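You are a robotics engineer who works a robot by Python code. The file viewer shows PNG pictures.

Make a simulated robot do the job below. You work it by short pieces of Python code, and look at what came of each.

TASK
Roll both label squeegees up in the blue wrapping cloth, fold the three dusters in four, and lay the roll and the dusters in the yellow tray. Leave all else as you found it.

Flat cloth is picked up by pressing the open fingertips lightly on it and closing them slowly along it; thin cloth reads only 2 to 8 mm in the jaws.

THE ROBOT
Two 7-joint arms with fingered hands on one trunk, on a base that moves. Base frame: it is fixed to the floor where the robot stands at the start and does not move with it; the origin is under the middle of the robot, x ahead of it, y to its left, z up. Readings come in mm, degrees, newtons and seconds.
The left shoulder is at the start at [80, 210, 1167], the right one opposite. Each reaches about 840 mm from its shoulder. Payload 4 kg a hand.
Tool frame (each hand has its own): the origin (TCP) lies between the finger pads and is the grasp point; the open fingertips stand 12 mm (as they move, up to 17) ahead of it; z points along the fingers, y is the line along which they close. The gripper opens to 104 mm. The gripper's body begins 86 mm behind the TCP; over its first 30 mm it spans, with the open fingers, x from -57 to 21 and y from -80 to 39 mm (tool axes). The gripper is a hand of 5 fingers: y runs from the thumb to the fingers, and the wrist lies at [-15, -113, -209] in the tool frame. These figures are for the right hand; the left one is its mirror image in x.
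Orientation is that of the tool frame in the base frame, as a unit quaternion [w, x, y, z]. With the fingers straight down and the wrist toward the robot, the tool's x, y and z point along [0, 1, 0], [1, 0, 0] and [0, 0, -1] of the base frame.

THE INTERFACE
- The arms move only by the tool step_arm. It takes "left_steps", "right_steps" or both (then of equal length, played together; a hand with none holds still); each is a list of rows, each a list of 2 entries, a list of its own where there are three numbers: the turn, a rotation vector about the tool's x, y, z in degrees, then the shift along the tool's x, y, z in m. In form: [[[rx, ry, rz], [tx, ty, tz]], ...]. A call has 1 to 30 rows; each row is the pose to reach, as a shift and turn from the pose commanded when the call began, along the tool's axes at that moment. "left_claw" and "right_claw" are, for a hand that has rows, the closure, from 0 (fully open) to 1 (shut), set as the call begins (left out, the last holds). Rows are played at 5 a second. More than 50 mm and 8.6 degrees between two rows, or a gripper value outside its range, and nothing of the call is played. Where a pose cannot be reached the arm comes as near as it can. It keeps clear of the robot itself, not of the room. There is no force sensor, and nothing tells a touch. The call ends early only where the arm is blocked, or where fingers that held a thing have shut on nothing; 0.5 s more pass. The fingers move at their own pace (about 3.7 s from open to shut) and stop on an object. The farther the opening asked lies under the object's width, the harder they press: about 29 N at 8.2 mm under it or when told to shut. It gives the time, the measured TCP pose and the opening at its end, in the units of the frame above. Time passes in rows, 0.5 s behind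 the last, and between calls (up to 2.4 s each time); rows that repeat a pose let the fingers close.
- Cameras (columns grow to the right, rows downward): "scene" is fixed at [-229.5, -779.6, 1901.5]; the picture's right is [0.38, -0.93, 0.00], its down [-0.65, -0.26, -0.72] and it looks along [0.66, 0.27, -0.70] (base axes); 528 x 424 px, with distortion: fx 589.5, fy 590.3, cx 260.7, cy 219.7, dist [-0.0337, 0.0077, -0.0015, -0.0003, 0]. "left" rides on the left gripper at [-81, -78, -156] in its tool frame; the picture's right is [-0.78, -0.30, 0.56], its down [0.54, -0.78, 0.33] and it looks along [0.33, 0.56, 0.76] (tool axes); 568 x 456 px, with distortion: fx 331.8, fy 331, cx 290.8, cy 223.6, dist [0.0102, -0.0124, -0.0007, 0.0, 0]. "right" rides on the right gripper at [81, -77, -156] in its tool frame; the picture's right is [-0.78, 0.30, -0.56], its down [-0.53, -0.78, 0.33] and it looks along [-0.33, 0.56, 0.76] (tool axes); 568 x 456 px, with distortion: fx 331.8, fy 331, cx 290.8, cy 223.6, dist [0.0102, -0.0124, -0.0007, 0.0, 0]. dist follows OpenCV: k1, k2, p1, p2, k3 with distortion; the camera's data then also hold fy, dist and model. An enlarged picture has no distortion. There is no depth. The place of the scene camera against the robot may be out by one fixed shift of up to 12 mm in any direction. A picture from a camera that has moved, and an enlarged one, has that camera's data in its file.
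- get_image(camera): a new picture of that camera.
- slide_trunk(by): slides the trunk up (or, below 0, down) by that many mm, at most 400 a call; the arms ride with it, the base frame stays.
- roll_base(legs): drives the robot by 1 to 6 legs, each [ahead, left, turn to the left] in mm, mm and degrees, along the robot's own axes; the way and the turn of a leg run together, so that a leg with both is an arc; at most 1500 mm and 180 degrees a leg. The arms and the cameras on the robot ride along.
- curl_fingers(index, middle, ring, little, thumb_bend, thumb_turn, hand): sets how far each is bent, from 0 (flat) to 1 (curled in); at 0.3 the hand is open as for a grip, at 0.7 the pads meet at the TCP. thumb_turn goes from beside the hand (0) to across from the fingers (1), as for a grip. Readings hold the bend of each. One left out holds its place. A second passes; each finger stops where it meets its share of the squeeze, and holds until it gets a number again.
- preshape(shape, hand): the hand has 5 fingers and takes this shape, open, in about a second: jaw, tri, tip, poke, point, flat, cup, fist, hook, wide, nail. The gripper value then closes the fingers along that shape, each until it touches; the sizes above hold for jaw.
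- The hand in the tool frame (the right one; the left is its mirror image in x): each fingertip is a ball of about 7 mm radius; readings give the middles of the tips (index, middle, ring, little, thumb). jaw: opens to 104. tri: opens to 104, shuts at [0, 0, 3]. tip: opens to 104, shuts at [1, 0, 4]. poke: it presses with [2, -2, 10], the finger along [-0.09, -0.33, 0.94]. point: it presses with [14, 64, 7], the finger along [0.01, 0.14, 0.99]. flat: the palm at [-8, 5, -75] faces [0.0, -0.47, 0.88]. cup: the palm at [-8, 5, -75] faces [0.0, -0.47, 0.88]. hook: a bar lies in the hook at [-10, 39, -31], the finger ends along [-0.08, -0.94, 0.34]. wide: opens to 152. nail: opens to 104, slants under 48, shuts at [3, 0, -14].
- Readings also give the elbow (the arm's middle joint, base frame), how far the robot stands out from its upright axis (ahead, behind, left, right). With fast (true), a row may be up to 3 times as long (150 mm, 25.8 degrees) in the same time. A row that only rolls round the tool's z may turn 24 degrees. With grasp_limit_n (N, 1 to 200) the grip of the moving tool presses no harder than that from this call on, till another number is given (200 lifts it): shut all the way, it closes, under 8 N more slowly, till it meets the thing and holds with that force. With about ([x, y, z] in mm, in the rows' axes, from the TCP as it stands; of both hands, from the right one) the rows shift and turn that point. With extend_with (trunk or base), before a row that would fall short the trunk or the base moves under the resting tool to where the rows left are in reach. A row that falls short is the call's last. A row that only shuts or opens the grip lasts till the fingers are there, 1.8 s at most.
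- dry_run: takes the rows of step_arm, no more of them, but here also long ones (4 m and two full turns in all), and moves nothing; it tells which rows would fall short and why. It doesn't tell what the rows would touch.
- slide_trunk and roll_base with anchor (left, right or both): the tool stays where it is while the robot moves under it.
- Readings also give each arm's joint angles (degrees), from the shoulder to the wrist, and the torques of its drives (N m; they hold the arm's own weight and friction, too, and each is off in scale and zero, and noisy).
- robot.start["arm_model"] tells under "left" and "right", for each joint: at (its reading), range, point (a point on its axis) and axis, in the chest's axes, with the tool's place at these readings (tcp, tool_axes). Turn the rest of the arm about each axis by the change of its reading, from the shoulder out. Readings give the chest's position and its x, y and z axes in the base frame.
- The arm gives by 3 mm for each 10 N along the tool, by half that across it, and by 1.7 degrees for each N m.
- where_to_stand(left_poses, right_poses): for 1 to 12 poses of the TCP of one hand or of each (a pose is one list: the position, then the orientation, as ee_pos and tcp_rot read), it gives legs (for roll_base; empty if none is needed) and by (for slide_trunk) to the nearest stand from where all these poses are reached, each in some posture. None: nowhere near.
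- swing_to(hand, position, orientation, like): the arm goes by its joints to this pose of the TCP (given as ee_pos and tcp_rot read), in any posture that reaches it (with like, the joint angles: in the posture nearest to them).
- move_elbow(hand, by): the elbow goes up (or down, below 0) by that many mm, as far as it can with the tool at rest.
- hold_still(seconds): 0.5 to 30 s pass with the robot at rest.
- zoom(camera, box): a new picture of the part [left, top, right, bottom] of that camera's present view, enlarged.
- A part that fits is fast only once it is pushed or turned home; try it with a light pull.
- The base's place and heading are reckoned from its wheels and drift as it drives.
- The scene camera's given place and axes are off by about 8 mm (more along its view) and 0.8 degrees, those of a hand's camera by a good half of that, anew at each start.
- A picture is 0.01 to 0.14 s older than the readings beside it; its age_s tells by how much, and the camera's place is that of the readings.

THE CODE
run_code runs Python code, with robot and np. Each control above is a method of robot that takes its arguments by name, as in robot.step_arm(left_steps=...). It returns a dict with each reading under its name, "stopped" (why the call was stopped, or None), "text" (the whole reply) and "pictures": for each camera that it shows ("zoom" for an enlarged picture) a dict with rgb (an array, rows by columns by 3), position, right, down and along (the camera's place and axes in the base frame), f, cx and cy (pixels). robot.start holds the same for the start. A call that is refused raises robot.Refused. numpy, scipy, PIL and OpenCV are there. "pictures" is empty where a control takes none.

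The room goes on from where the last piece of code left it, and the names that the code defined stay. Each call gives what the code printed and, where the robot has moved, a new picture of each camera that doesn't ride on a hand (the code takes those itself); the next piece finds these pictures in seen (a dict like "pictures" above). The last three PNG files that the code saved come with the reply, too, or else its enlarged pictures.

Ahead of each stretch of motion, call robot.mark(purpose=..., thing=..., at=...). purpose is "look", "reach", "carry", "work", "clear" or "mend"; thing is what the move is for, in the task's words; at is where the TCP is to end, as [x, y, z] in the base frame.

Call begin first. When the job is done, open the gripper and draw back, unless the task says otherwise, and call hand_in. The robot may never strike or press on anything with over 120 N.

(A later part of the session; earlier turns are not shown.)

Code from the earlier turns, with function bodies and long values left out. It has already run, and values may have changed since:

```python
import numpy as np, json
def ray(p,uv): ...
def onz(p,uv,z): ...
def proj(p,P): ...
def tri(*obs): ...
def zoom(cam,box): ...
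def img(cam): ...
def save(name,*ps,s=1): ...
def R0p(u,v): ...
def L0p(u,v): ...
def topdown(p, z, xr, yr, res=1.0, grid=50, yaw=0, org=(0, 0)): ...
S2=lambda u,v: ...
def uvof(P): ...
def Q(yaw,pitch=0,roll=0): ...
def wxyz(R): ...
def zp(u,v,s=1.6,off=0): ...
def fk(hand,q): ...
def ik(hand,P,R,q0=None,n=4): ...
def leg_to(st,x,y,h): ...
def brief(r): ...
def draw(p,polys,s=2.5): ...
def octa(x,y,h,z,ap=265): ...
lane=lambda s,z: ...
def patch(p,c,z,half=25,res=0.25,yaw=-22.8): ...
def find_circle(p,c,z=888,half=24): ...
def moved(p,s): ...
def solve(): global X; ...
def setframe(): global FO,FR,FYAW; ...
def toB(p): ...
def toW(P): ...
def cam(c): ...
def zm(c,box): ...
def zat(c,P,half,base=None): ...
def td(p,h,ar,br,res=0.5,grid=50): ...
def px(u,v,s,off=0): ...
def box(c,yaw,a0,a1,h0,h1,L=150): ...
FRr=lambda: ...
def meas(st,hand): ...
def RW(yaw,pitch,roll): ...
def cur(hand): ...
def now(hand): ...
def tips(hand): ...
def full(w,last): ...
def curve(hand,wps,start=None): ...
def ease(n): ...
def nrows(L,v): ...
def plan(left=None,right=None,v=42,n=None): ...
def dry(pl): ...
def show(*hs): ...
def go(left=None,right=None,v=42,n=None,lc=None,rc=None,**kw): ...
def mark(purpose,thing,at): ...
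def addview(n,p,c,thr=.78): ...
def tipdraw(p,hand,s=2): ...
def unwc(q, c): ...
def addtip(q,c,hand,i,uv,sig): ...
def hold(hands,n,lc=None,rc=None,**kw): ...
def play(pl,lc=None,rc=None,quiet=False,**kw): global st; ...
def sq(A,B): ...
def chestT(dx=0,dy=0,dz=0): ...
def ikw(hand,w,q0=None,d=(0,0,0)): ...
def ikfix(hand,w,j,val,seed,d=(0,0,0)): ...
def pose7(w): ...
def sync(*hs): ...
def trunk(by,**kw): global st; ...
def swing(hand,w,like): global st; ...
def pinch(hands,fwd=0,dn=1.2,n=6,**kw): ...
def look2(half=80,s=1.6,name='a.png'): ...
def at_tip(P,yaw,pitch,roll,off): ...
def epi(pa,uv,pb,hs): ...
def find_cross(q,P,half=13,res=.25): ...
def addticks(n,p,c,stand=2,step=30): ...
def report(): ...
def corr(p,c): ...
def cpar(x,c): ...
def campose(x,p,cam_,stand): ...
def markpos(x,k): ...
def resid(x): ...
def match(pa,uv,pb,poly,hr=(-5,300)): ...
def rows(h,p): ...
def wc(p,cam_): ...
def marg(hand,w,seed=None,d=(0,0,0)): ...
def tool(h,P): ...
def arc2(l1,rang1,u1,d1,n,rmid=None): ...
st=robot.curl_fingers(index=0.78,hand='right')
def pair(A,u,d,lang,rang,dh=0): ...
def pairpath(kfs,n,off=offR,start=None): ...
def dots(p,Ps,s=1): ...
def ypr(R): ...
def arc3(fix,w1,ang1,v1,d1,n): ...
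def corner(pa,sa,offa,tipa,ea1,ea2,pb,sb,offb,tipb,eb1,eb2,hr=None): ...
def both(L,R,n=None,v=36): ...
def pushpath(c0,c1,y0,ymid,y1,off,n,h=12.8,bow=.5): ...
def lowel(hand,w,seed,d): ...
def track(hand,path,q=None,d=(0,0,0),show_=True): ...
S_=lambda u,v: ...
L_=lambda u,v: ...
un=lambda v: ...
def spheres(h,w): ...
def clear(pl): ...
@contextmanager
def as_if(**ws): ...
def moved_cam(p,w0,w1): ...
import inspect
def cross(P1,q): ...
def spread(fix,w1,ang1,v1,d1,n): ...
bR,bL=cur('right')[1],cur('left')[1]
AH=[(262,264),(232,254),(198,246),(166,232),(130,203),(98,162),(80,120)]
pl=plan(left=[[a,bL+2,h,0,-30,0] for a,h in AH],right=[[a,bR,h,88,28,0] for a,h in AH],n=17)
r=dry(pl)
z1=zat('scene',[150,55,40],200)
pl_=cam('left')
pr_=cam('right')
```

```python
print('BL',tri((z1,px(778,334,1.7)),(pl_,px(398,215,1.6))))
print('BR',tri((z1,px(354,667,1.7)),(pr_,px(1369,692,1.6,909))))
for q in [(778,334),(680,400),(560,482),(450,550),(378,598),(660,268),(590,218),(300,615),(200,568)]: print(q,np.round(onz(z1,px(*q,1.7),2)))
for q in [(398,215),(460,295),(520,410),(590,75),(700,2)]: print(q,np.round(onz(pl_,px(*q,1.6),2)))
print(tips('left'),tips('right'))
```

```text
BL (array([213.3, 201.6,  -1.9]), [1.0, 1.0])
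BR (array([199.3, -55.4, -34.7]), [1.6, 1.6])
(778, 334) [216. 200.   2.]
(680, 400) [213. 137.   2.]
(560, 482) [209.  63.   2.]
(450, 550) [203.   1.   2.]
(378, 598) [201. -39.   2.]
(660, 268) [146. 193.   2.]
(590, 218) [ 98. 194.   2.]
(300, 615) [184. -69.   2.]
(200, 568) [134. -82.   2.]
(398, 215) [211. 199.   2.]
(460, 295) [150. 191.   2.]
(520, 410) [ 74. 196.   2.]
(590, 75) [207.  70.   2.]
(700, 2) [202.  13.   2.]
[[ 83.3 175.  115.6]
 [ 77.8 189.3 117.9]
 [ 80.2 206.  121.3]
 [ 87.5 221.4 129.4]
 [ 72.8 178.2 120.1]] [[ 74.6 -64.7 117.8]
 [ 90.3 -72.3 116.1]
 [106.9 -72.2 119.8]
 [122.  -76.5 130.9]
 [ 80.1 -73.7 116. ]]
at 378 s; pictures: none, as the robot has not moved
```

```python
AH=[(110,113),(146,91),(174,59),(190,33),(195.5,19)]
n_=len(AH)
Lw=[[a+6.5*(i+1)/n_,181+4*(i+1)/n_,h,0,-30,0] for i,(a,h) in enumerate(AH)]
Rw=[[a-6.5*(i+1)/n_,-72+3*(i+1)/n_,h-4*(i+1)/n_,88,28,0] for i,(a,h) in enumerate(AH)]
pl=plan(left=Lw,right=Rw,n=12)
r=dry(pl);print('short' in r['text'],clear(pl)[-1])
track('right',pl['right'][::2]);
if 'short' not in r['text']:
    mark('work','orange duster',pl['left'][-1]);play(pl)
z1=zat('scene',[150,55,10],190);pl_=cam('left');pr_=cam('right')
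save('a.png',z1,s=1.7);save('b.png',pl_,pr_,s=1.6)
print(tips('left'),tips('right'))
```

```text
every row is in reach
left fingertips at the last pose, as now bent (base frame): [[726.0, -464.0, 897.0], [741.0, -465.0, 899.0], [755.0, -473.0, 902.0], [768.0, -486.0, 911.0], [733.0, -456.0, 902.0]]
right fingertips at the last pose, as now bent (base frame): [[506.0, -354.0, 896.0], [493.0, -366.0, 894.0], [487.0, -381.0, 898.0], [477.0, -395.0, 909.0], [495.0, -356.0, 894.0]]
False 159.0
right lowest elbow [-197. -198.  220.] last [ -77. -173.  235.] [  58.   57.  -72.   32.  117. -100. -115.]
t=380.5 left now [203.1 185.6  19.5   1.8 -30.3   0.1] err [1.1 0.6 0.5] open 0.0
t=380.5 right now [189.2 -68.5  13.8  88.   28.1   0.2] err [ 0.2  0.5 -1.2] open 0.0
[[205.5 182.1  14.5]
 [200.1 196.5  16.8]
 [202.5 213.1  20.2]
 [209.9 228.6  28.3]
 [195.1 185.4  19. ]] [[183.1 -60.6  12.6]
 [199.6 -69.2  10. ]
 [216.2 -69.   13.7]
 [231.3 -73.3  24.8]
 [189.5 -70.6   9.9]]
at 381 s; pictures: scene, a.png, b.png
```

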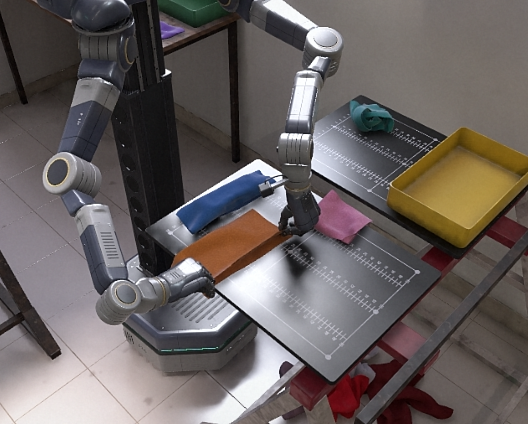

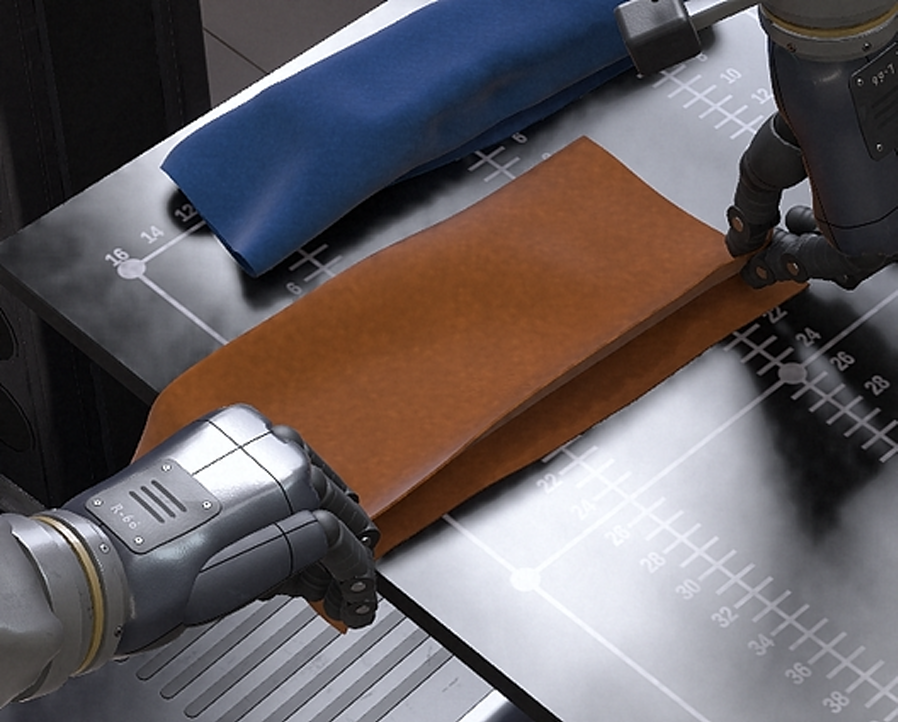

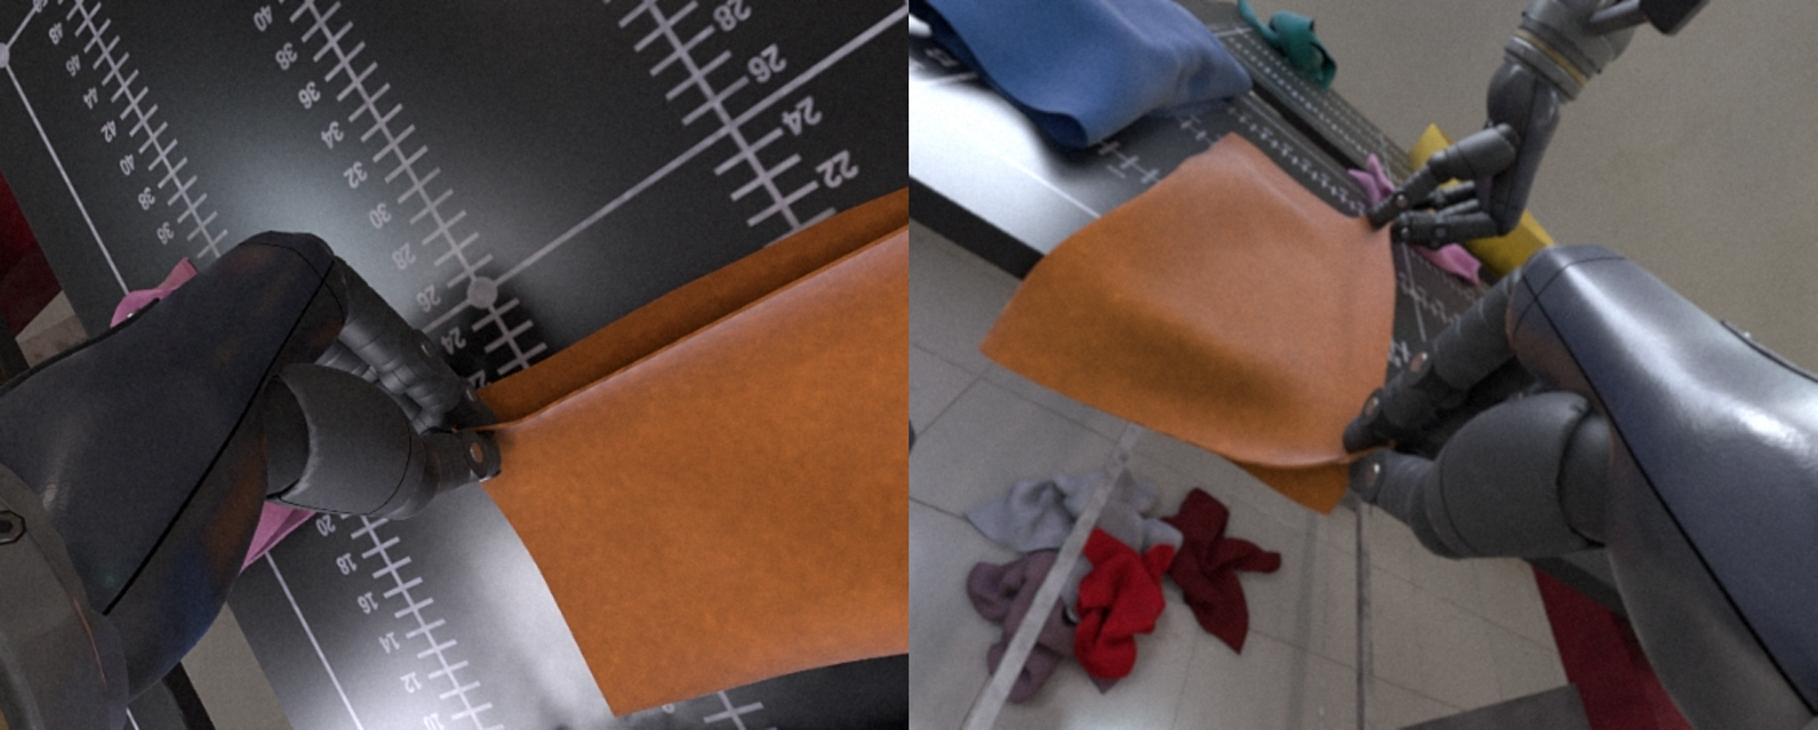

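```python
poly=[px(*q,1.7) for q in [(380,515),(480,440),(600,360),(720,275)]]
for q in [(600,380),(700,325),(800,278),(890,235)]: print(match(pl_,px(*q,1.6),z1,poly,(0,60)))
L=np.array([[202,185,19.5],[203,185,21],[208,186,23],[218,188,25],[229,190,28],[236,194,42],[238,204,68],[232,225,98],[222,250,120]],float)
Rr=np.array([[189,-69,15],[189,-70,15],[189,-74,14],[188,-84,12],[186,-96,10],[180,-106,7],[168,-112,3],[155,-114,0],[148,-114,-1]],float)
pit=np.linspace(28,40,9)
pl={'left':np.c_[L,np.zeros(9),np.r_[[-30]*5,-27,-22,-16,-10],np.zeros(9)],'right':np.c_[Rr,[88]*9,pit,np.zeros(9)]}
r=dry(pl);print('short' in r['text'])
track('right',pl['right'][::2]);
if 'short' not in r['text']:
    mark('clear','orange duster',pl['right'][-1]);play(pl,lc=.7,rc=.44)
```

```text
(array([198.9, 135.5,  18. ]), np.float64(0.3))
(array([199.2, 100.9,  20. ]), np.float64(0.5))
(array([197.1,  71.8,  18.5]), np.float64(0.2))
(array([195.7,  48.3,  18.2]), np.float64(0.2))
right hand would fall short: row 6, 7, 8, 9 (row 6: joint 4 at its end (1 is at the shoulder); short by 8.0 mm and 1.0 degrees; the last pose is in reach with the trunk moved by -150.0 mm; with extend_with the robot looks for a place from which the rows are in reach)
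left fingertips at the last pose, as now bent (base frame): [[780.0, -507.0, 998.0], [795.0, -507.0, 999.0], [810.0, -514.0, 1003.0], [824.0, -523.0, 1014.0], [787.0, -498.0, 1000.0]]
right fingertips at the last pose, as now bent (base frame): [[480.0, -300.0, 882.0], [467.0, -311.0, 878.0], [460.0, -327.0, 882.0], [448.0, -339.0, 892.0], [469.0, -301.0, 878.0]]
True
right lowest elbow [ -74. -169.  231.] last [ -44. -168.  257.] [  52.   60. -113.    4.  164. -115. -136.]
at 381 s; pictures: scene
```

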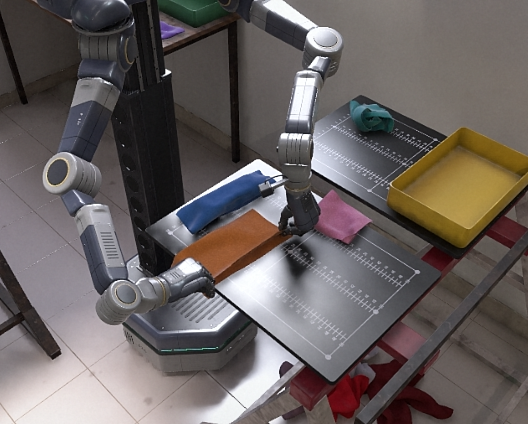

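```python
z1=zat('scene',[140,55,10],190);pl_=cam('left');pr_=cam('right')
save('a.png',z1,s=1.7);save('b.png',pl_,pr_,s=1.6)
```

```text
at 381 s; pictures: a.png, b.png
```

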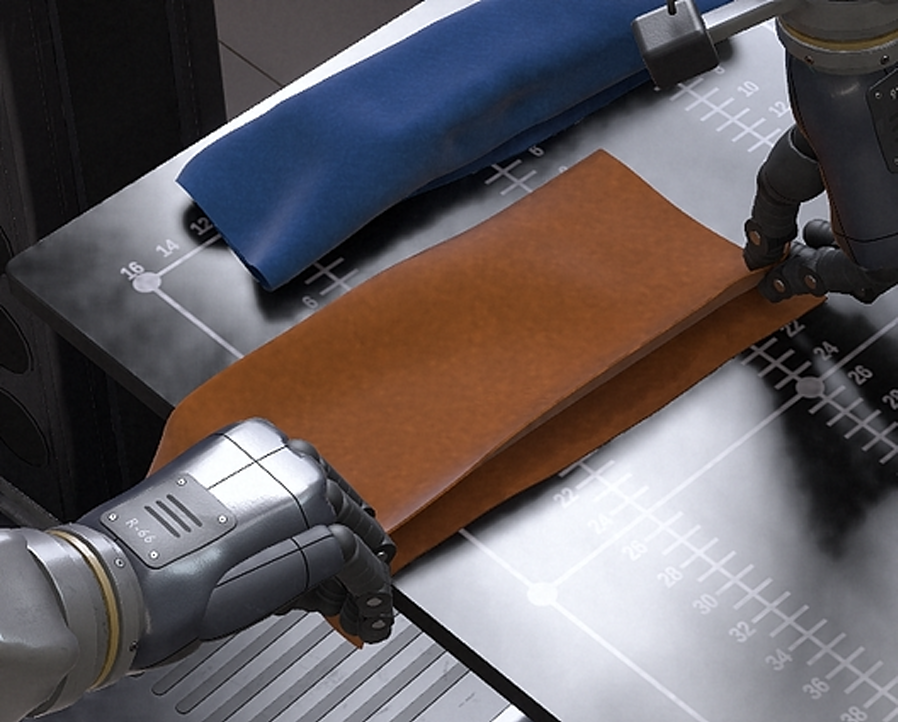

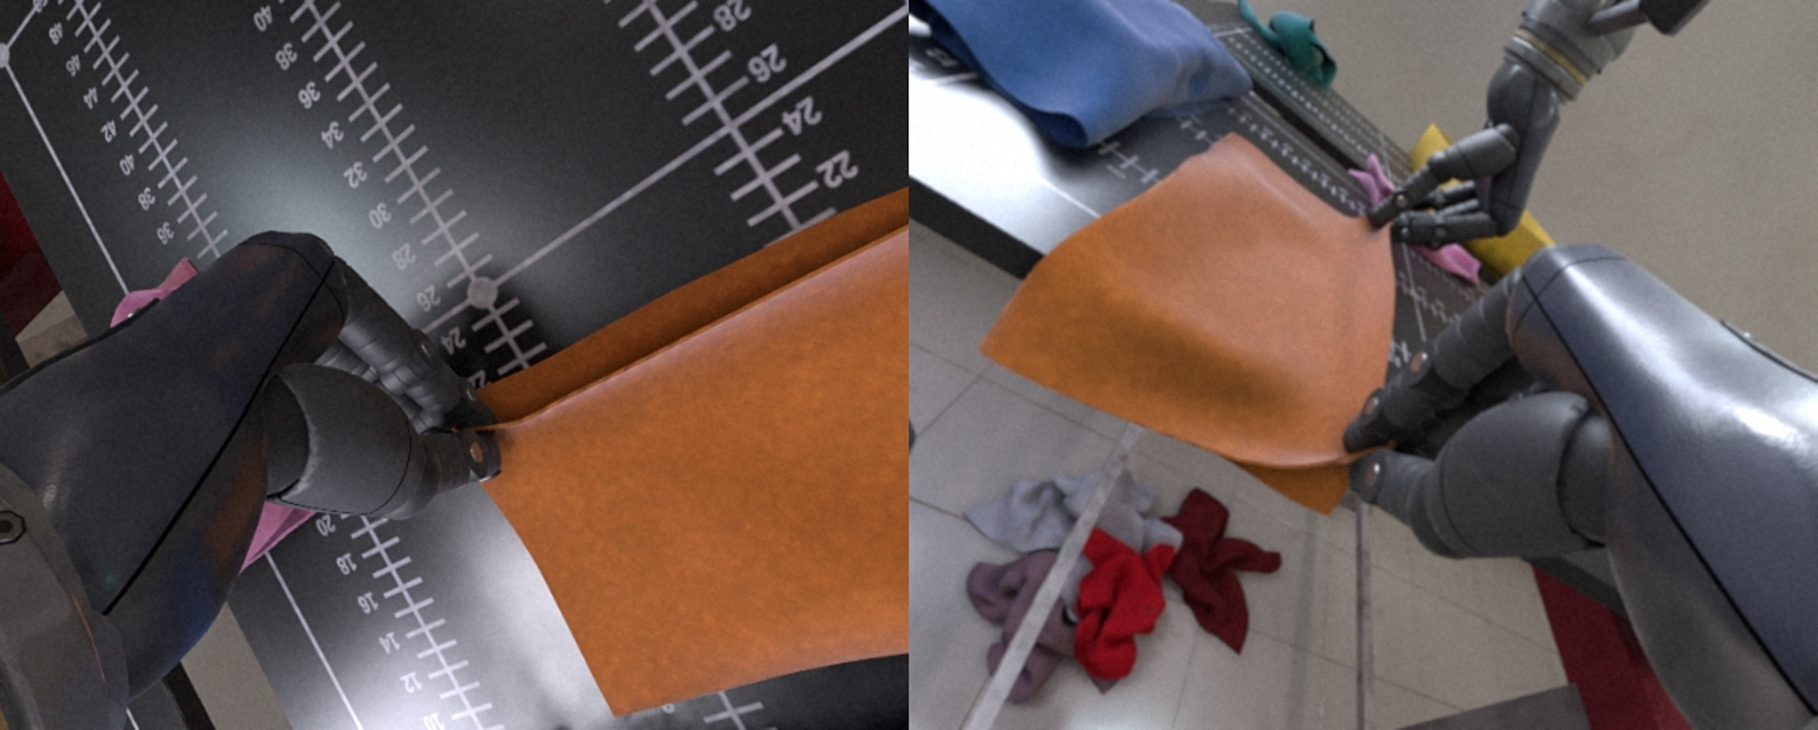

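```python
p0={'left':np.array([[205,185,19,0,-30,0],[208,185,19,0,-30,0.]]),'right':np.array([[191,-69,15,88,28,0],[193,-69,15,88,28,0.]])}
L=np.array([[208,185,20],[209,185,21],[213,186,23],[222,188,25],[233,190,28],[239,194,42],[240,204,68],[232,225,98],[222,250,120]],float)
Rr=np.array([[193,-69,15],[193,-70,15],[192,-74,15],[190,-82,14],[186,-90,14],[177,-94,14],[163,-94,14],[150,-91,13],[143,-88,12]],float)
pit=np.r_[28,28,28,28,28,29,31,33,34]
p1={'left':np.c_[L,np.zeros(9),np.r_[[-30]*5,-27,-22,-16,-10],np.zeros(9)],'right':np.c_[Rr,[88,88,88,87,86,86,86,86,86],pit,np.zeros(9)]}
r=dry({k:np.vstack([p0[k],p1[k]]) for k in p0});print('short' in r['text'])
if 'short' not in r['text']:
    mark('work','orange duster',p0['left'][-1]);play(p0,quiet=True)
    mark('clear','orange duster',p1['right'][-1]);play(p1,lc=.7,rc=.4)
    z1=zat('scene',[140,55,10],190);pl_=cam('left');pr_=cam('right')
    save('a.png',z1,s=1.7);save('b.png',pl_,pr_,s=1.6)
```

```text
every row is in reach
left fingertips at the last pose, as now bent (base frame): [[780.0, -507.0, 998.0], [795.0, -507.0, 999.0], [810.0, -514.0, 1003.0], [824.0, -523.0, 1014.0], [787.0, -498.0, 1000.0]]
right fingertips at the last pose, as now bent (base frame): [[506.0, -305.0, 894.0], [492.0, -316.0, 891.0], [485.0, -331.0, 895.0], [474.0, -344.0, 906.0], [495.0, -306.0, 891.0]]
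False
t=384.1 left now [219.6 252.9 120.5   2.  -10.2  -0.1] err [-2.4  2.9  0.5] open 32.3
t=384.1 right now [141.6 -87.4  12.8  86.1  33.6   0.1] err [-1.4  0.6  0.8] open 61.6
at 384 s; pictures: scene, a.png, b.png
```

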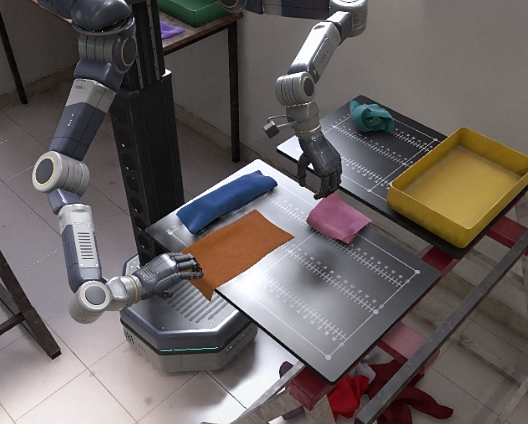

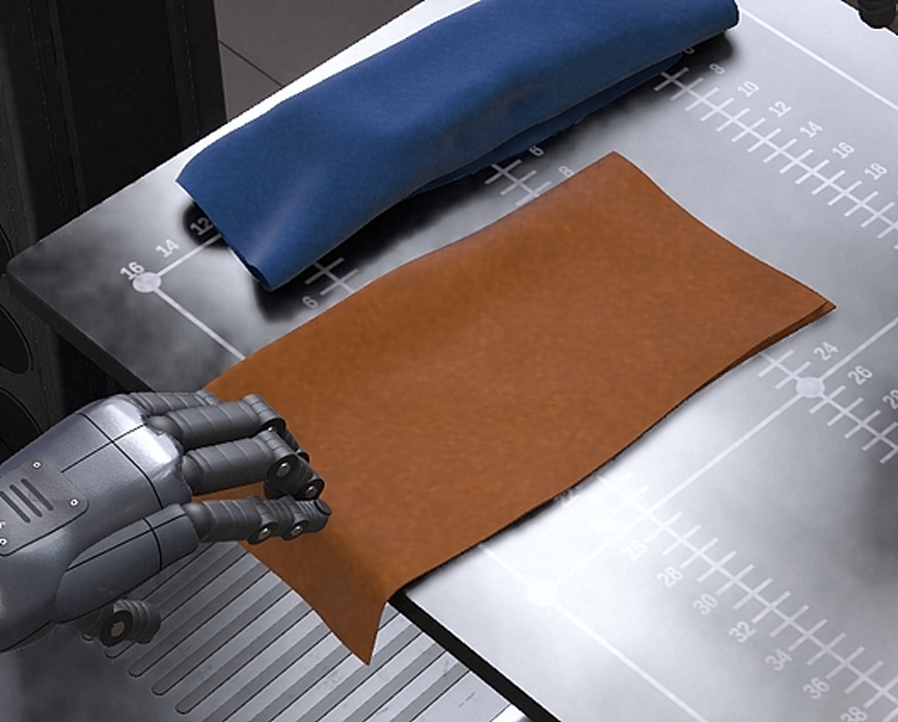

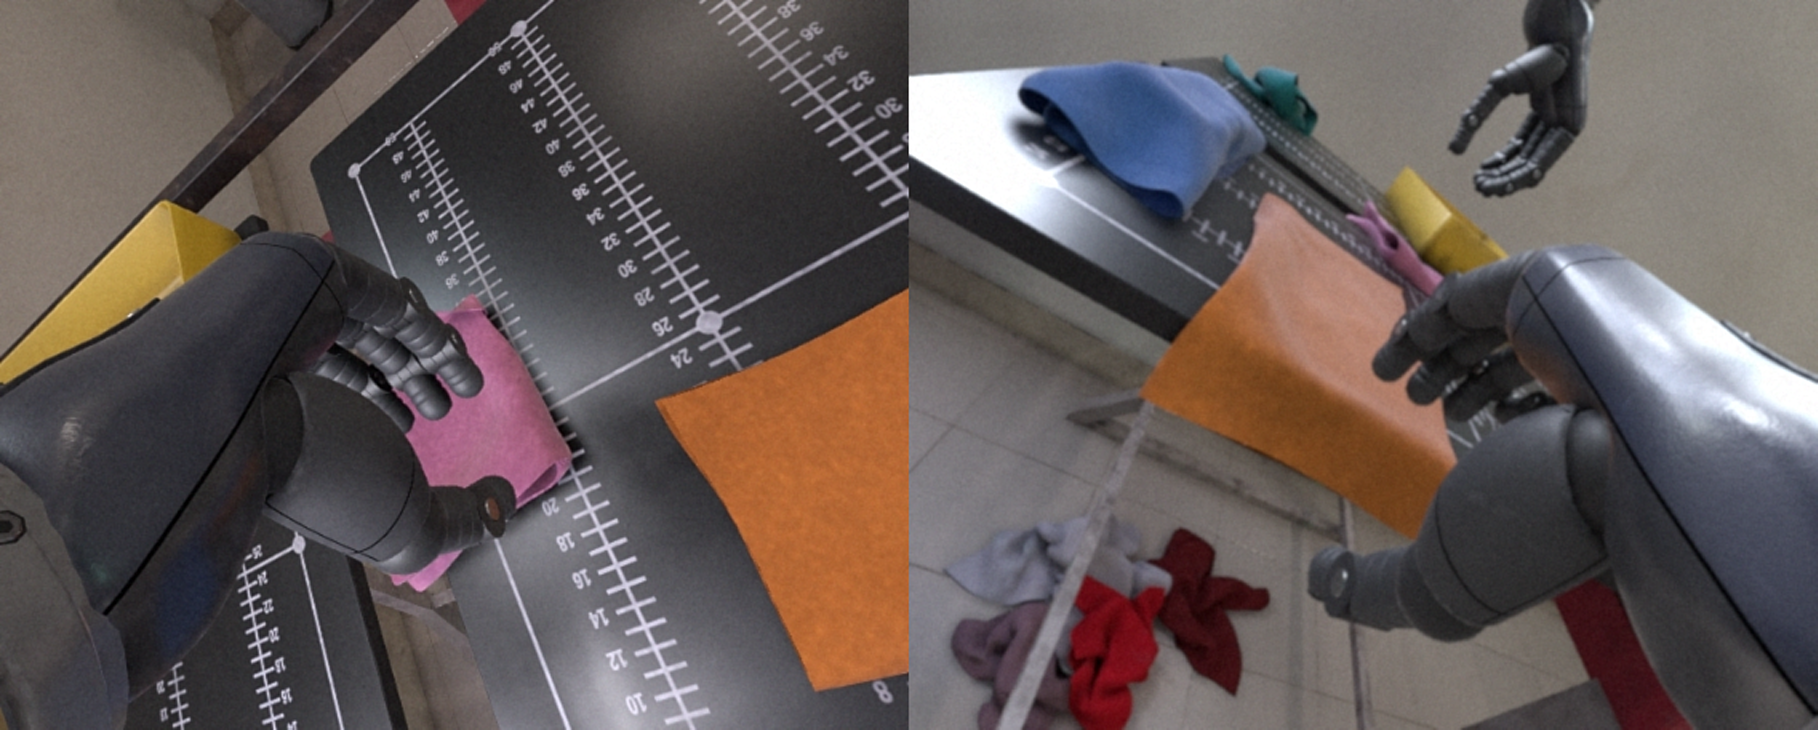

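```python
poly=[px(*q,1.7) for q in [(368,665),(340,635),(300,595),(240,543),(195,497),(150,455)]]
for q in [(1143,397),(1220,438),(1280,467),(1340,498),(1415,537)]: print(match(pr_,px(*q,1.6,909),z1,poly,(-70,20)))
for q in [(836,307),(720,235),(613,152),(400,585),(560,495),(210,385),(400,268)]: print(q,np.round(onz(z1,px(*q,1.7),5)))
for q in [(657,402),(740,520),(815,690)]: print(q,np.round(onz(pl_,px(*q,1.6),5)))
print(tri((z1,px(613,152,1.7)),(pl_,px(815,690,1.6))))
print(tips('right'))
for w in ([140,-65,-8,86,38,0],[140,-45,-14,88,42,0],[140,-28,-8,88,42,0]): print(marg('right',np.array(w,float)))
```

```text
(array([ 72.3, -44.8, -39.8]), np.float64(0.2))
(array([106.1, -47.9, -38.8]), np.float64(0.0))
(array([134.1, -50.2, -36.8]), np.float64(0.2))
(array([165.7, -51.5, -36.5]), np.float64(0.2))
(array([206.6, -57.2, -33.2]), np.float64(0.5))
(836, 307) [229. 199.   5.]
(720, 235) [162. 196.   5.]
(613, 152) [ 90. 201.   5.]
(400, 585) [209. -40.   5.]
(560, 495) [221.  39.   5.]
(210, 385) [ 72. -23.   5.]
(400, 268) [77. 82.  5.]
(657, 402) [222. 202.   5.]
(740, 520) [157. 196.   5.]
(815, 690) [ 87. 204.   5.]
(array([ 86.1, 204.5,  -0. ]), [0.6, 0.6])
[[ 137.5  -53.    30.3]
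 [ 154.8  -54.7   29.9]
 [ 172.2  -57.2   34.6]
 [ 186.4  -63.6   45.8]
 [ 139.3 -117.5  -11.5]]
(15, array([  65.,   57.,  -96.,   30.,  142., -100., -126.]), array([-102., -189.,  238.]))
(11, array([  60.,   54.,  -94.,   25.,  144., -104., -129.]), array([ -87., -173.,  228.]))
(15, array([  64.,   54.,  -94.,   32.,  142., -100., -126.]), array([-100., -178.,  225.]))
at 384 s; pictures: none, as the robot has not moved
```

```python
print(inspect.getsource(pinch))
print([np.round(tool('left',t),1) for t in tips('left')])
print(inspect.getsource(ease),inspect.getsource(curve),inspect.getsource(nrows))
```

```text
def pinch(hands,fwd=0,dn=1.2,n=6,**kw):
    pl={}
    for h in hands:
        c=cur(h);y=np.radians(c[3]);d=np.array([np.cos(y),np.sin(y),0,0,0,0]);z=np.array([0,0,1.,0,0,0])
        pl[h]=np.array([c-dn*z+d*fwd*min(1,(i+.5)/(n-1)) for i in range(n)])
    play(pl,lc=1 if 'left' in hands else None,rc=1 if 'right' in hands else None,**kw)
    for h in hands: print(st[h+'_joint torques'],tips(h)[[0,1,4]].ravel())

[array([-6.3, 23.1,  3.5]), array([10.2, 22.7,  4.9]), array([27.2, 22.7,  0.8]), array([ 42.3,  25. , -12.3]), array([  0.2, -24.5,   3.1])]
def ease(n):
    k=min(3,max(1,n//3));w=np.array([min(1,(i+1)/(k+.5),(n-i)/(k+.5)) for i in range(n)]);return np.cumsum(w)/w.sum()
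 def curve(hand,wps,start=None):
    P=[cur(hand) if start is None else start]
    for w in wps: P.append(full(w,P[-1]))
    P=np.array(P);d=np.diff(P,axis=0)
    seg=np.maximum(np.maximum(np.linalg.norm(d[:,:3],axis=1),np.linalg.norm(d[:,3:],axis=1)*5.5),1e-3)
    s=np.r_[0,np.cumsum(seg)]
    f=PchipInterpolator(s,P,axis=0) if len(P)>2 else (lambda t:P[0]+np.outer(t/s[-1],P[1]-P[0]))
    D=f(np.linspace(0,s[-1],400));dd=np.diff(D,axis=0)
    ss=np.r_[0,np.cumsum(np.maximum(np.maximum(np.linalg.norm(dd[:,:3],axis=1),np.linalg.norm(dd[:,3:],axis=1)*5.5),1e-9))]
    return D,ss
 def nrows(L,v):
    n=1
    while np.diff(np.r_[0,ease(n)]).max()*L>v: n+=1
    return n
at 384 s; pictures: none, as the robot has not moved
```

```python
pa=plan(left=[[175,185,70,0,0,0],[156,165,30,0,2,0],[155,164,12,0,2,0]],v=30)
pb={'left':np.array([[155-12*t,164+18*t,12,0,2,0] for t in np.r_[0,ease(4)]])}
r=dry({'left':np.vstack([pa['left'],pb['left']])});print('short' in r['text'])
mark('reach','orange duster',pa['left'][-1]);play(pa)
print(tips('left'))
mark('work','orange duster',pb['left'][-1]);play(pb)
z1=zat('scene',[140,55,10],190);pl_=cam('left');pr_=cam('right')
save('a.png',z1,s=1.7);save('b.png',pl_,pr_,s=1.6)
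```

```text
every row is in reach
left fingertips at the last pose, as now bent (base frame): [[733.0, -427.0, 892.0], [749.0, -433.0, 892.0], [765.0, -438.0, 896.0], [778.0, -445.0, 908.0], [755.0, -385.0, 891.0]]
False
t=386.1 left now [156.2 164.5  12.1   1.9   1.8  -0. ] err [1.2 0.5 0.1] open 32.3
[[179.6 158.9   9.3]
 [178.7 175.4   7.9]
 [178.  192.4  12. ]
 [179.4 207.6  25.1]
 [131.9 163.8   8.3]]
t=387.4 left now [143.8 181.9  12.3   1.9   1.8  -0.2] err [ 0.8 -0.1  0.3] open 32.3
at 388 s; pictures: scene, a.png, b.png
```

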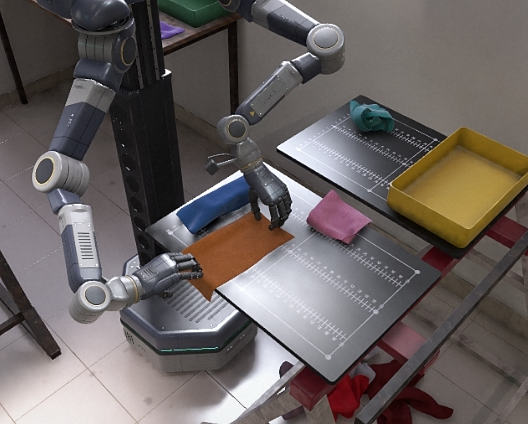

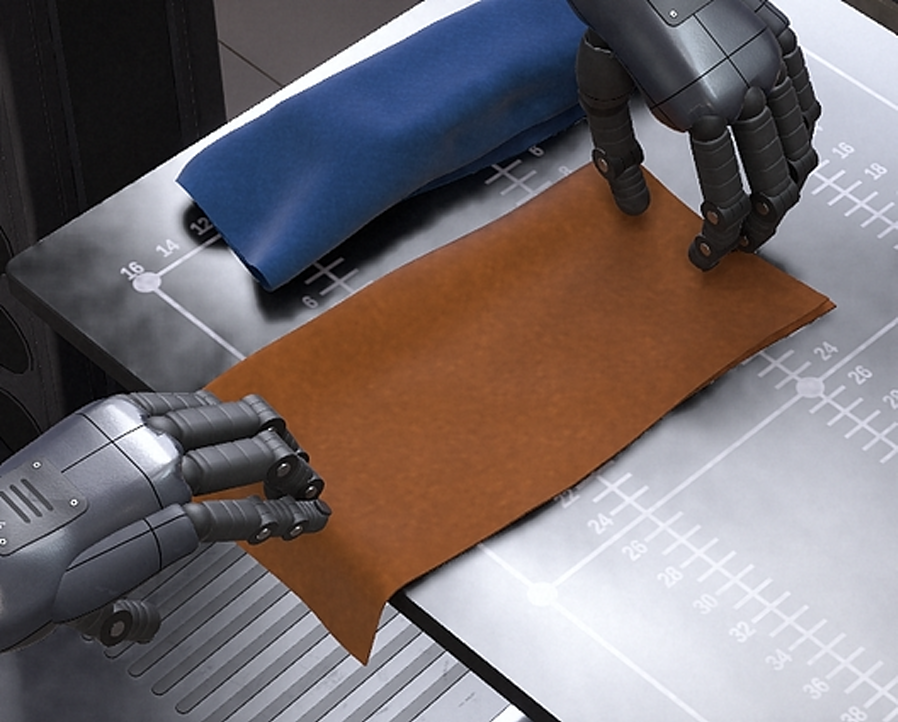

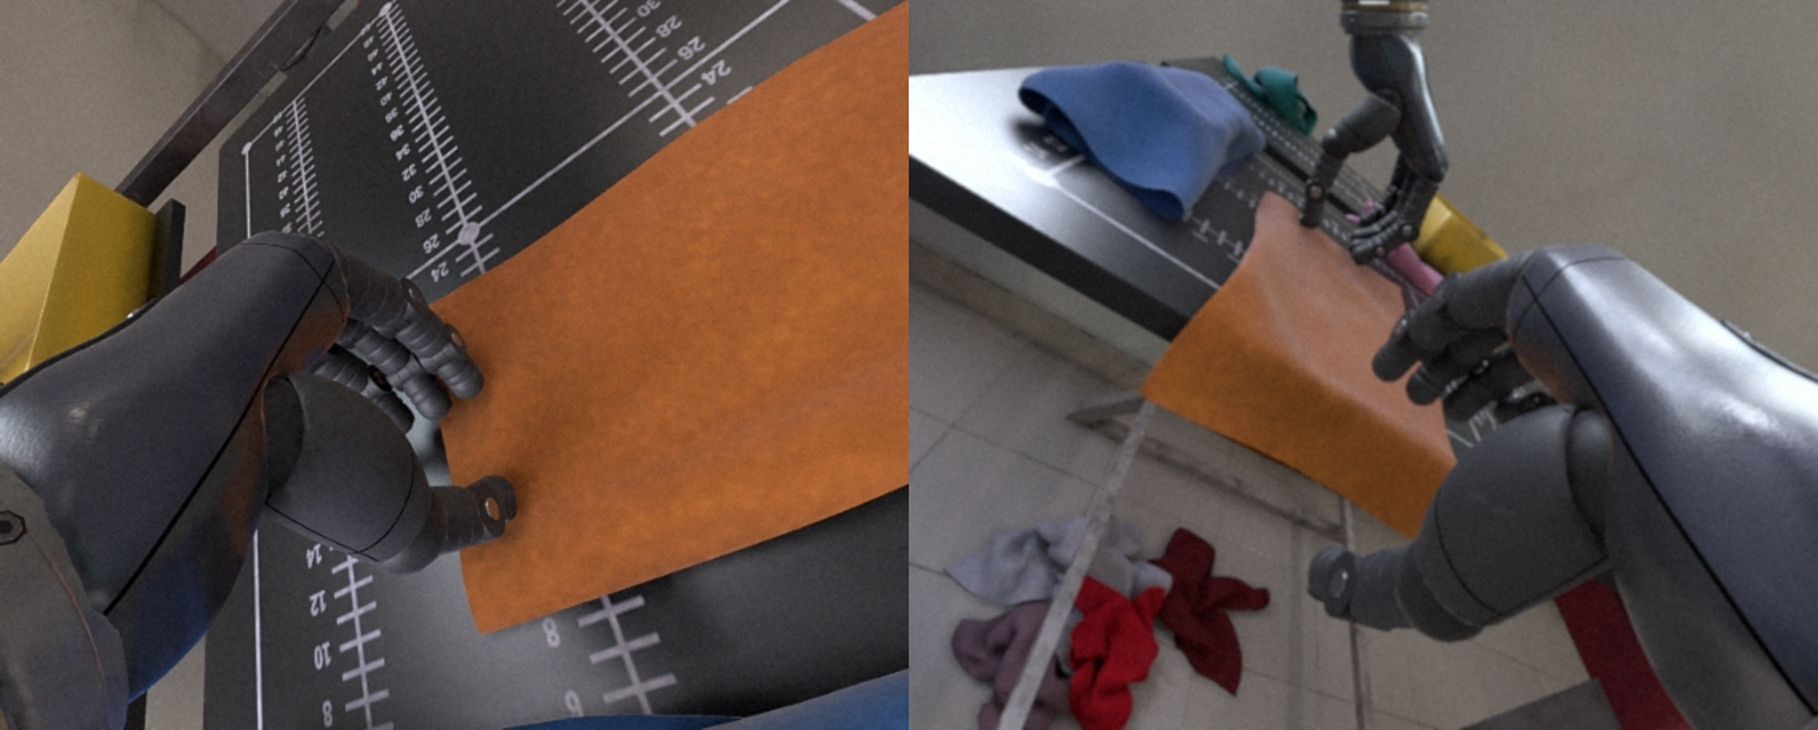

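```python
z3=zat('right',[144,182,8],40);z4=zat('scene',[144,182,8],60);z2=zat('left',[144,182,5],45)
save('a.png',z4,z3,s=1.6);save('b.png',z2,s=1.6)
print(st['left_joint torques'])
print(tri((z1,px(613,152,1.7)),(pl_,px(484,634,1.6))),tri((z1,px(810,387,1.7)),(pl_,px(469,232,1.6))))
```

```text
[-0.44, 12.06, 3.48, 0.97, -0.8, -0.35, 0.23]
(array([ 85.1, 205.6,  -2.2]), [0.6, 0.6]) (array([248.9, 160.2,  -2. ]), [1.0, 1.0])
at 388 s; pictures: a.png, b.png
```

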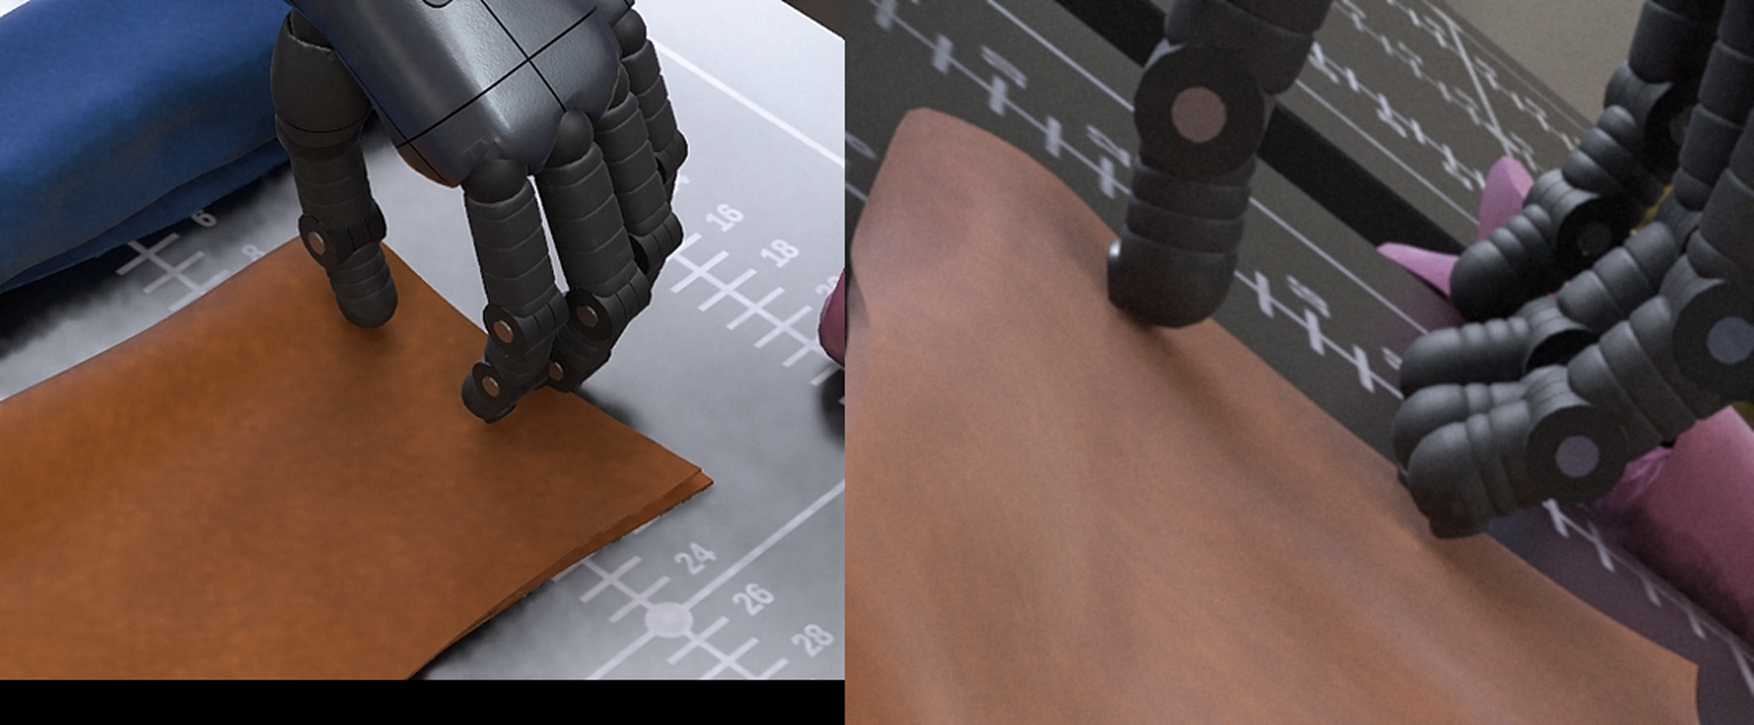

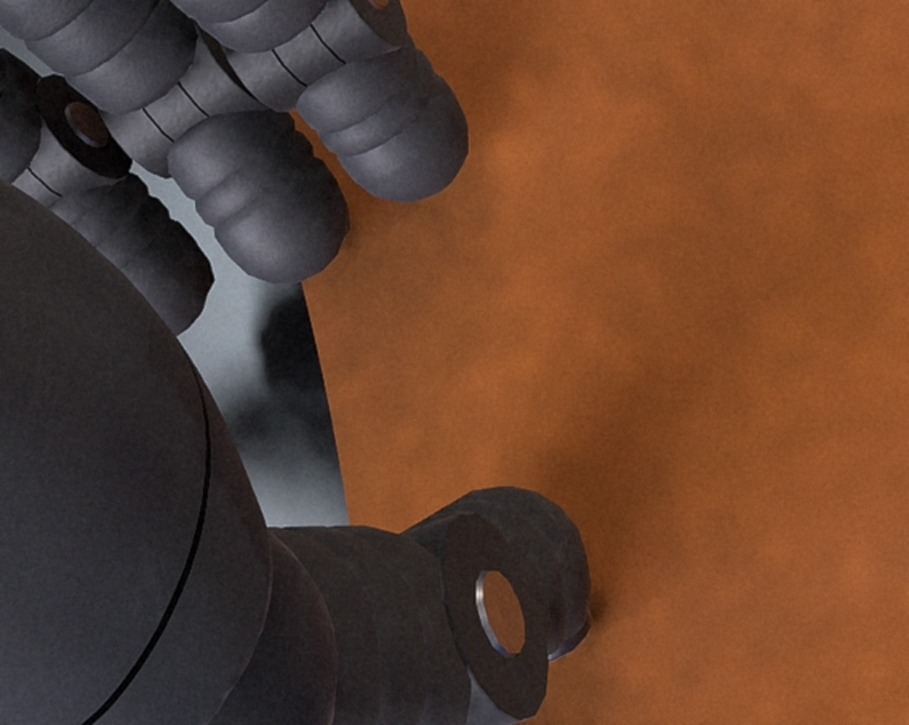

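```python
pb={'left':np.array([[143,180,10.5,0,1.5,3],[143,179,9,0,1.5,5],[143,179,9,0,1.5,5]]+[[143-11*t,179+18*t,9,0,1.5,5] for t in ease(4)])}
mark('work','orange duster',pb['left'][-1]);play(pb)
print(st['left_joint torques'],tips('left'))
z1=zat('scene',[140,55,10],190);pl_=cam('left');pr_=cam('right')
save('a.png',z1,s=1.7);save('b.png',pl_,pr_,s=1.6)
```

```text
t=389.5 left now [132.4 195.9  11.1   1.9   1.5   5. ] err [ 0.4 -1.1  2.1] open 31.0
[0.47, 10.7, 2.32, 0.75, -0.23, -0.23, 0.18] [[155.  191.6   7.4]
 [154.8 207.2   7.7]
 [154.2 223.7  13.3]
 [155.7 237.7  27.7]
 [109.  195.3   7.8]]
at 389 s; pictures: scene, a.png, b.png
```

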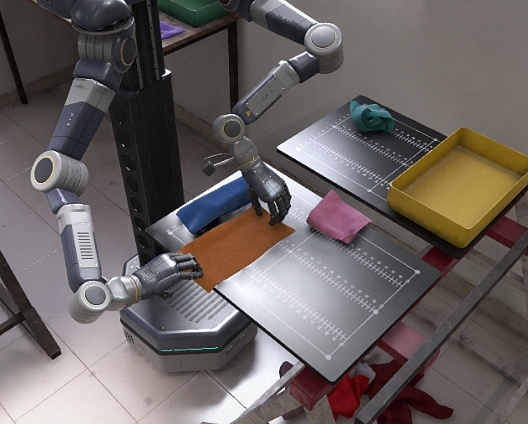

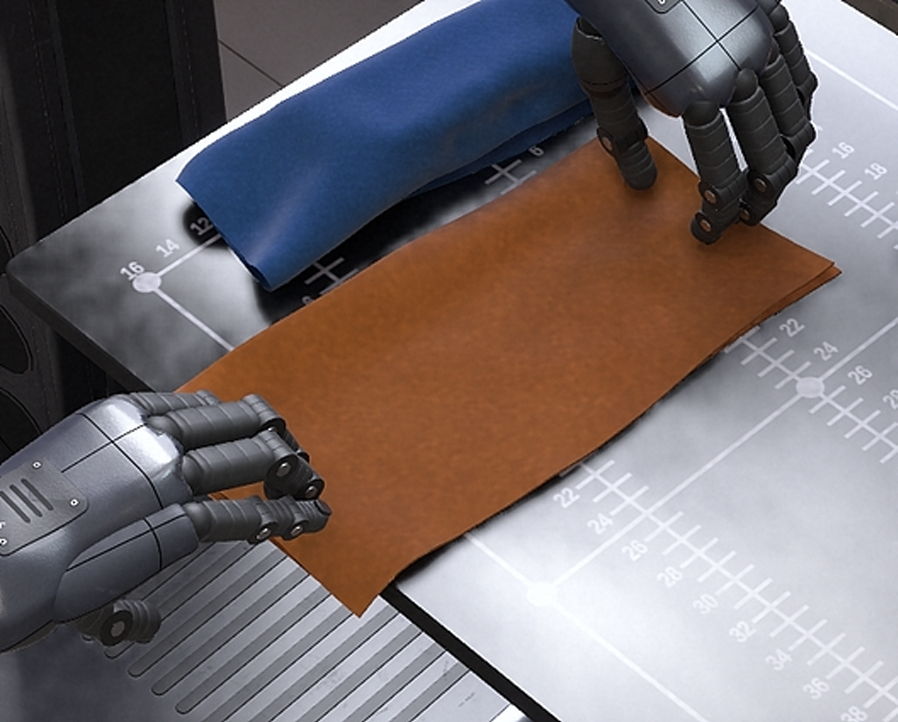

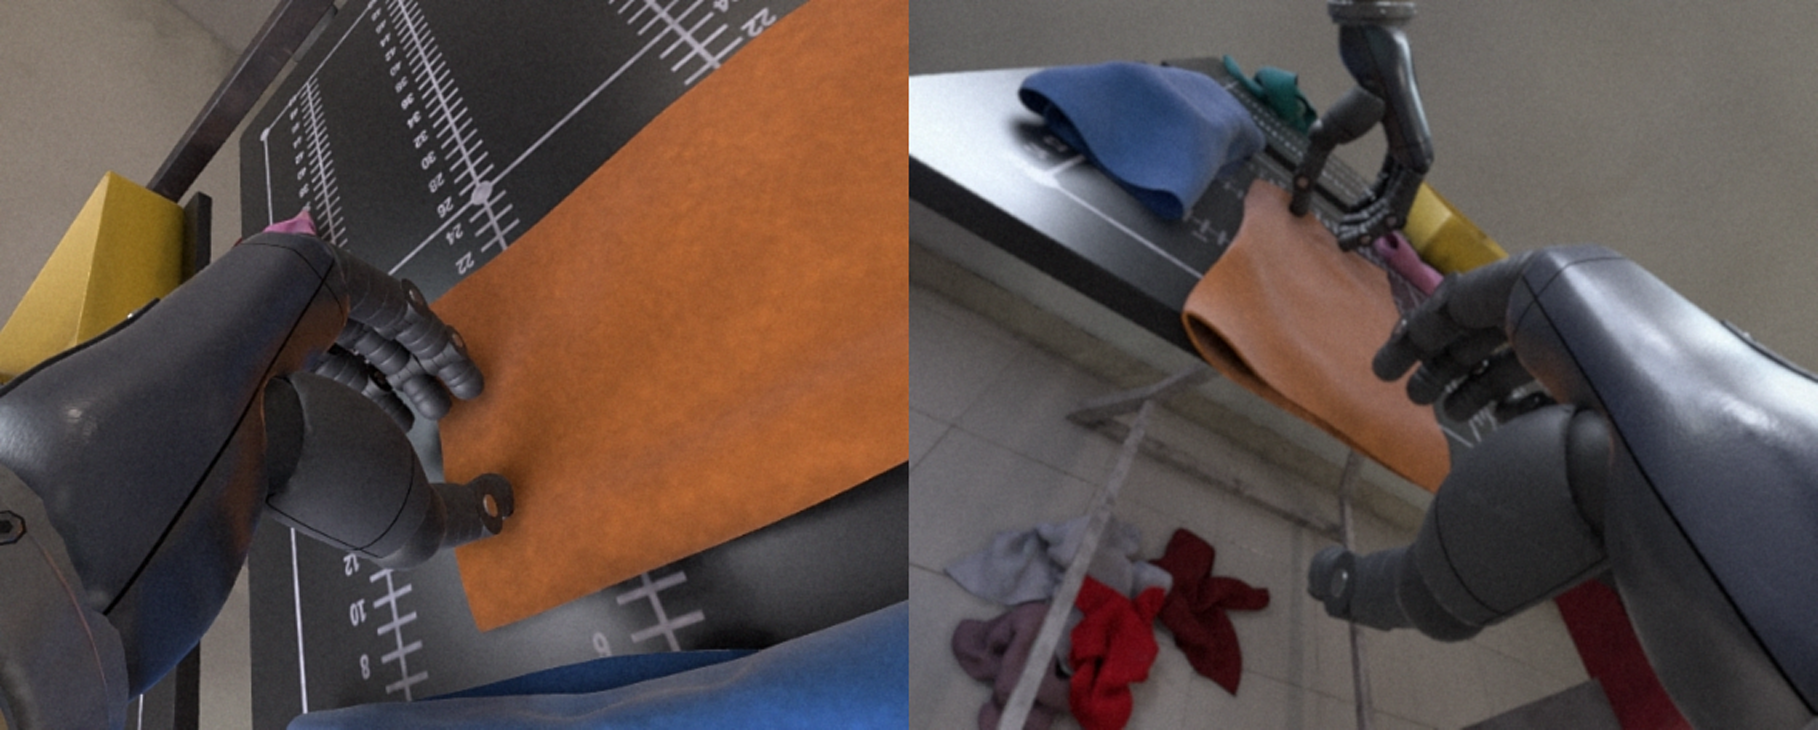

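```python
poly=[px(*q,1.7) for q in [(385,638),(360,616),(320,580),(270,540),(215,497),(170,462),(140,430)]]
for q in [(1183,312),(1230,350),(1280,400),(1340,440),(1400,477),(1428,492)]: print(match(pr_,px(*q,1.6,909),z1,poly,(-70,40)))
for q in [(838,268),(745,215),(640,135),(400,577),(560,476),(230,352),(400,258),(570,160)]: print(q,np.round(onz(z1,px(*q,1.7),2)))
for q in [(445,420),(456,550),(481,632),(700,550),(905,462)]: print(q,np.round(onz(pl_,px(*q,1.6),2)))
zt=zat('scene',[50,760,20],130);save('a.png',zt,s=1.7)
```

```text
(array([ 66.2, -57.3,   7.2]), np.float64(7.3))
(array([ 85.7, -62. ,   6. ]), np.float64(0.1))
(array([113.2, -56.6,  -5. ]), np.float64(0.3))
(array([145.6, -53.5,  -9.8]), np.float64(0.2))
(array([181.3, -51.8, -12.8]), np.float64(0.1))
(array([197.2, -52.9, -12. ]), np.float64(0.2))
(838, 268) [212. 220.   2.]
(745, 215) [159. 216.   2.]
(640, 135) [ 89. 220.   2.]
(400, 577) [204. -35.   2.]
(560, 476) [212.  48.   2.]
(230, 352) [61. -2.  2.]
(400, 258) [70. 88.  2.]
(570, 160) [ 78. 186.   2.]
(445, 420) [151. 211.   2.]
(456, 550) [102. 221.   2.]
(481, 632) [ 74. 219.   2.]
(700, 550) [ 72. 142.   2.]
(905, 462) [73. 91.  2.]
at 389 s; pictures: a.png
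```

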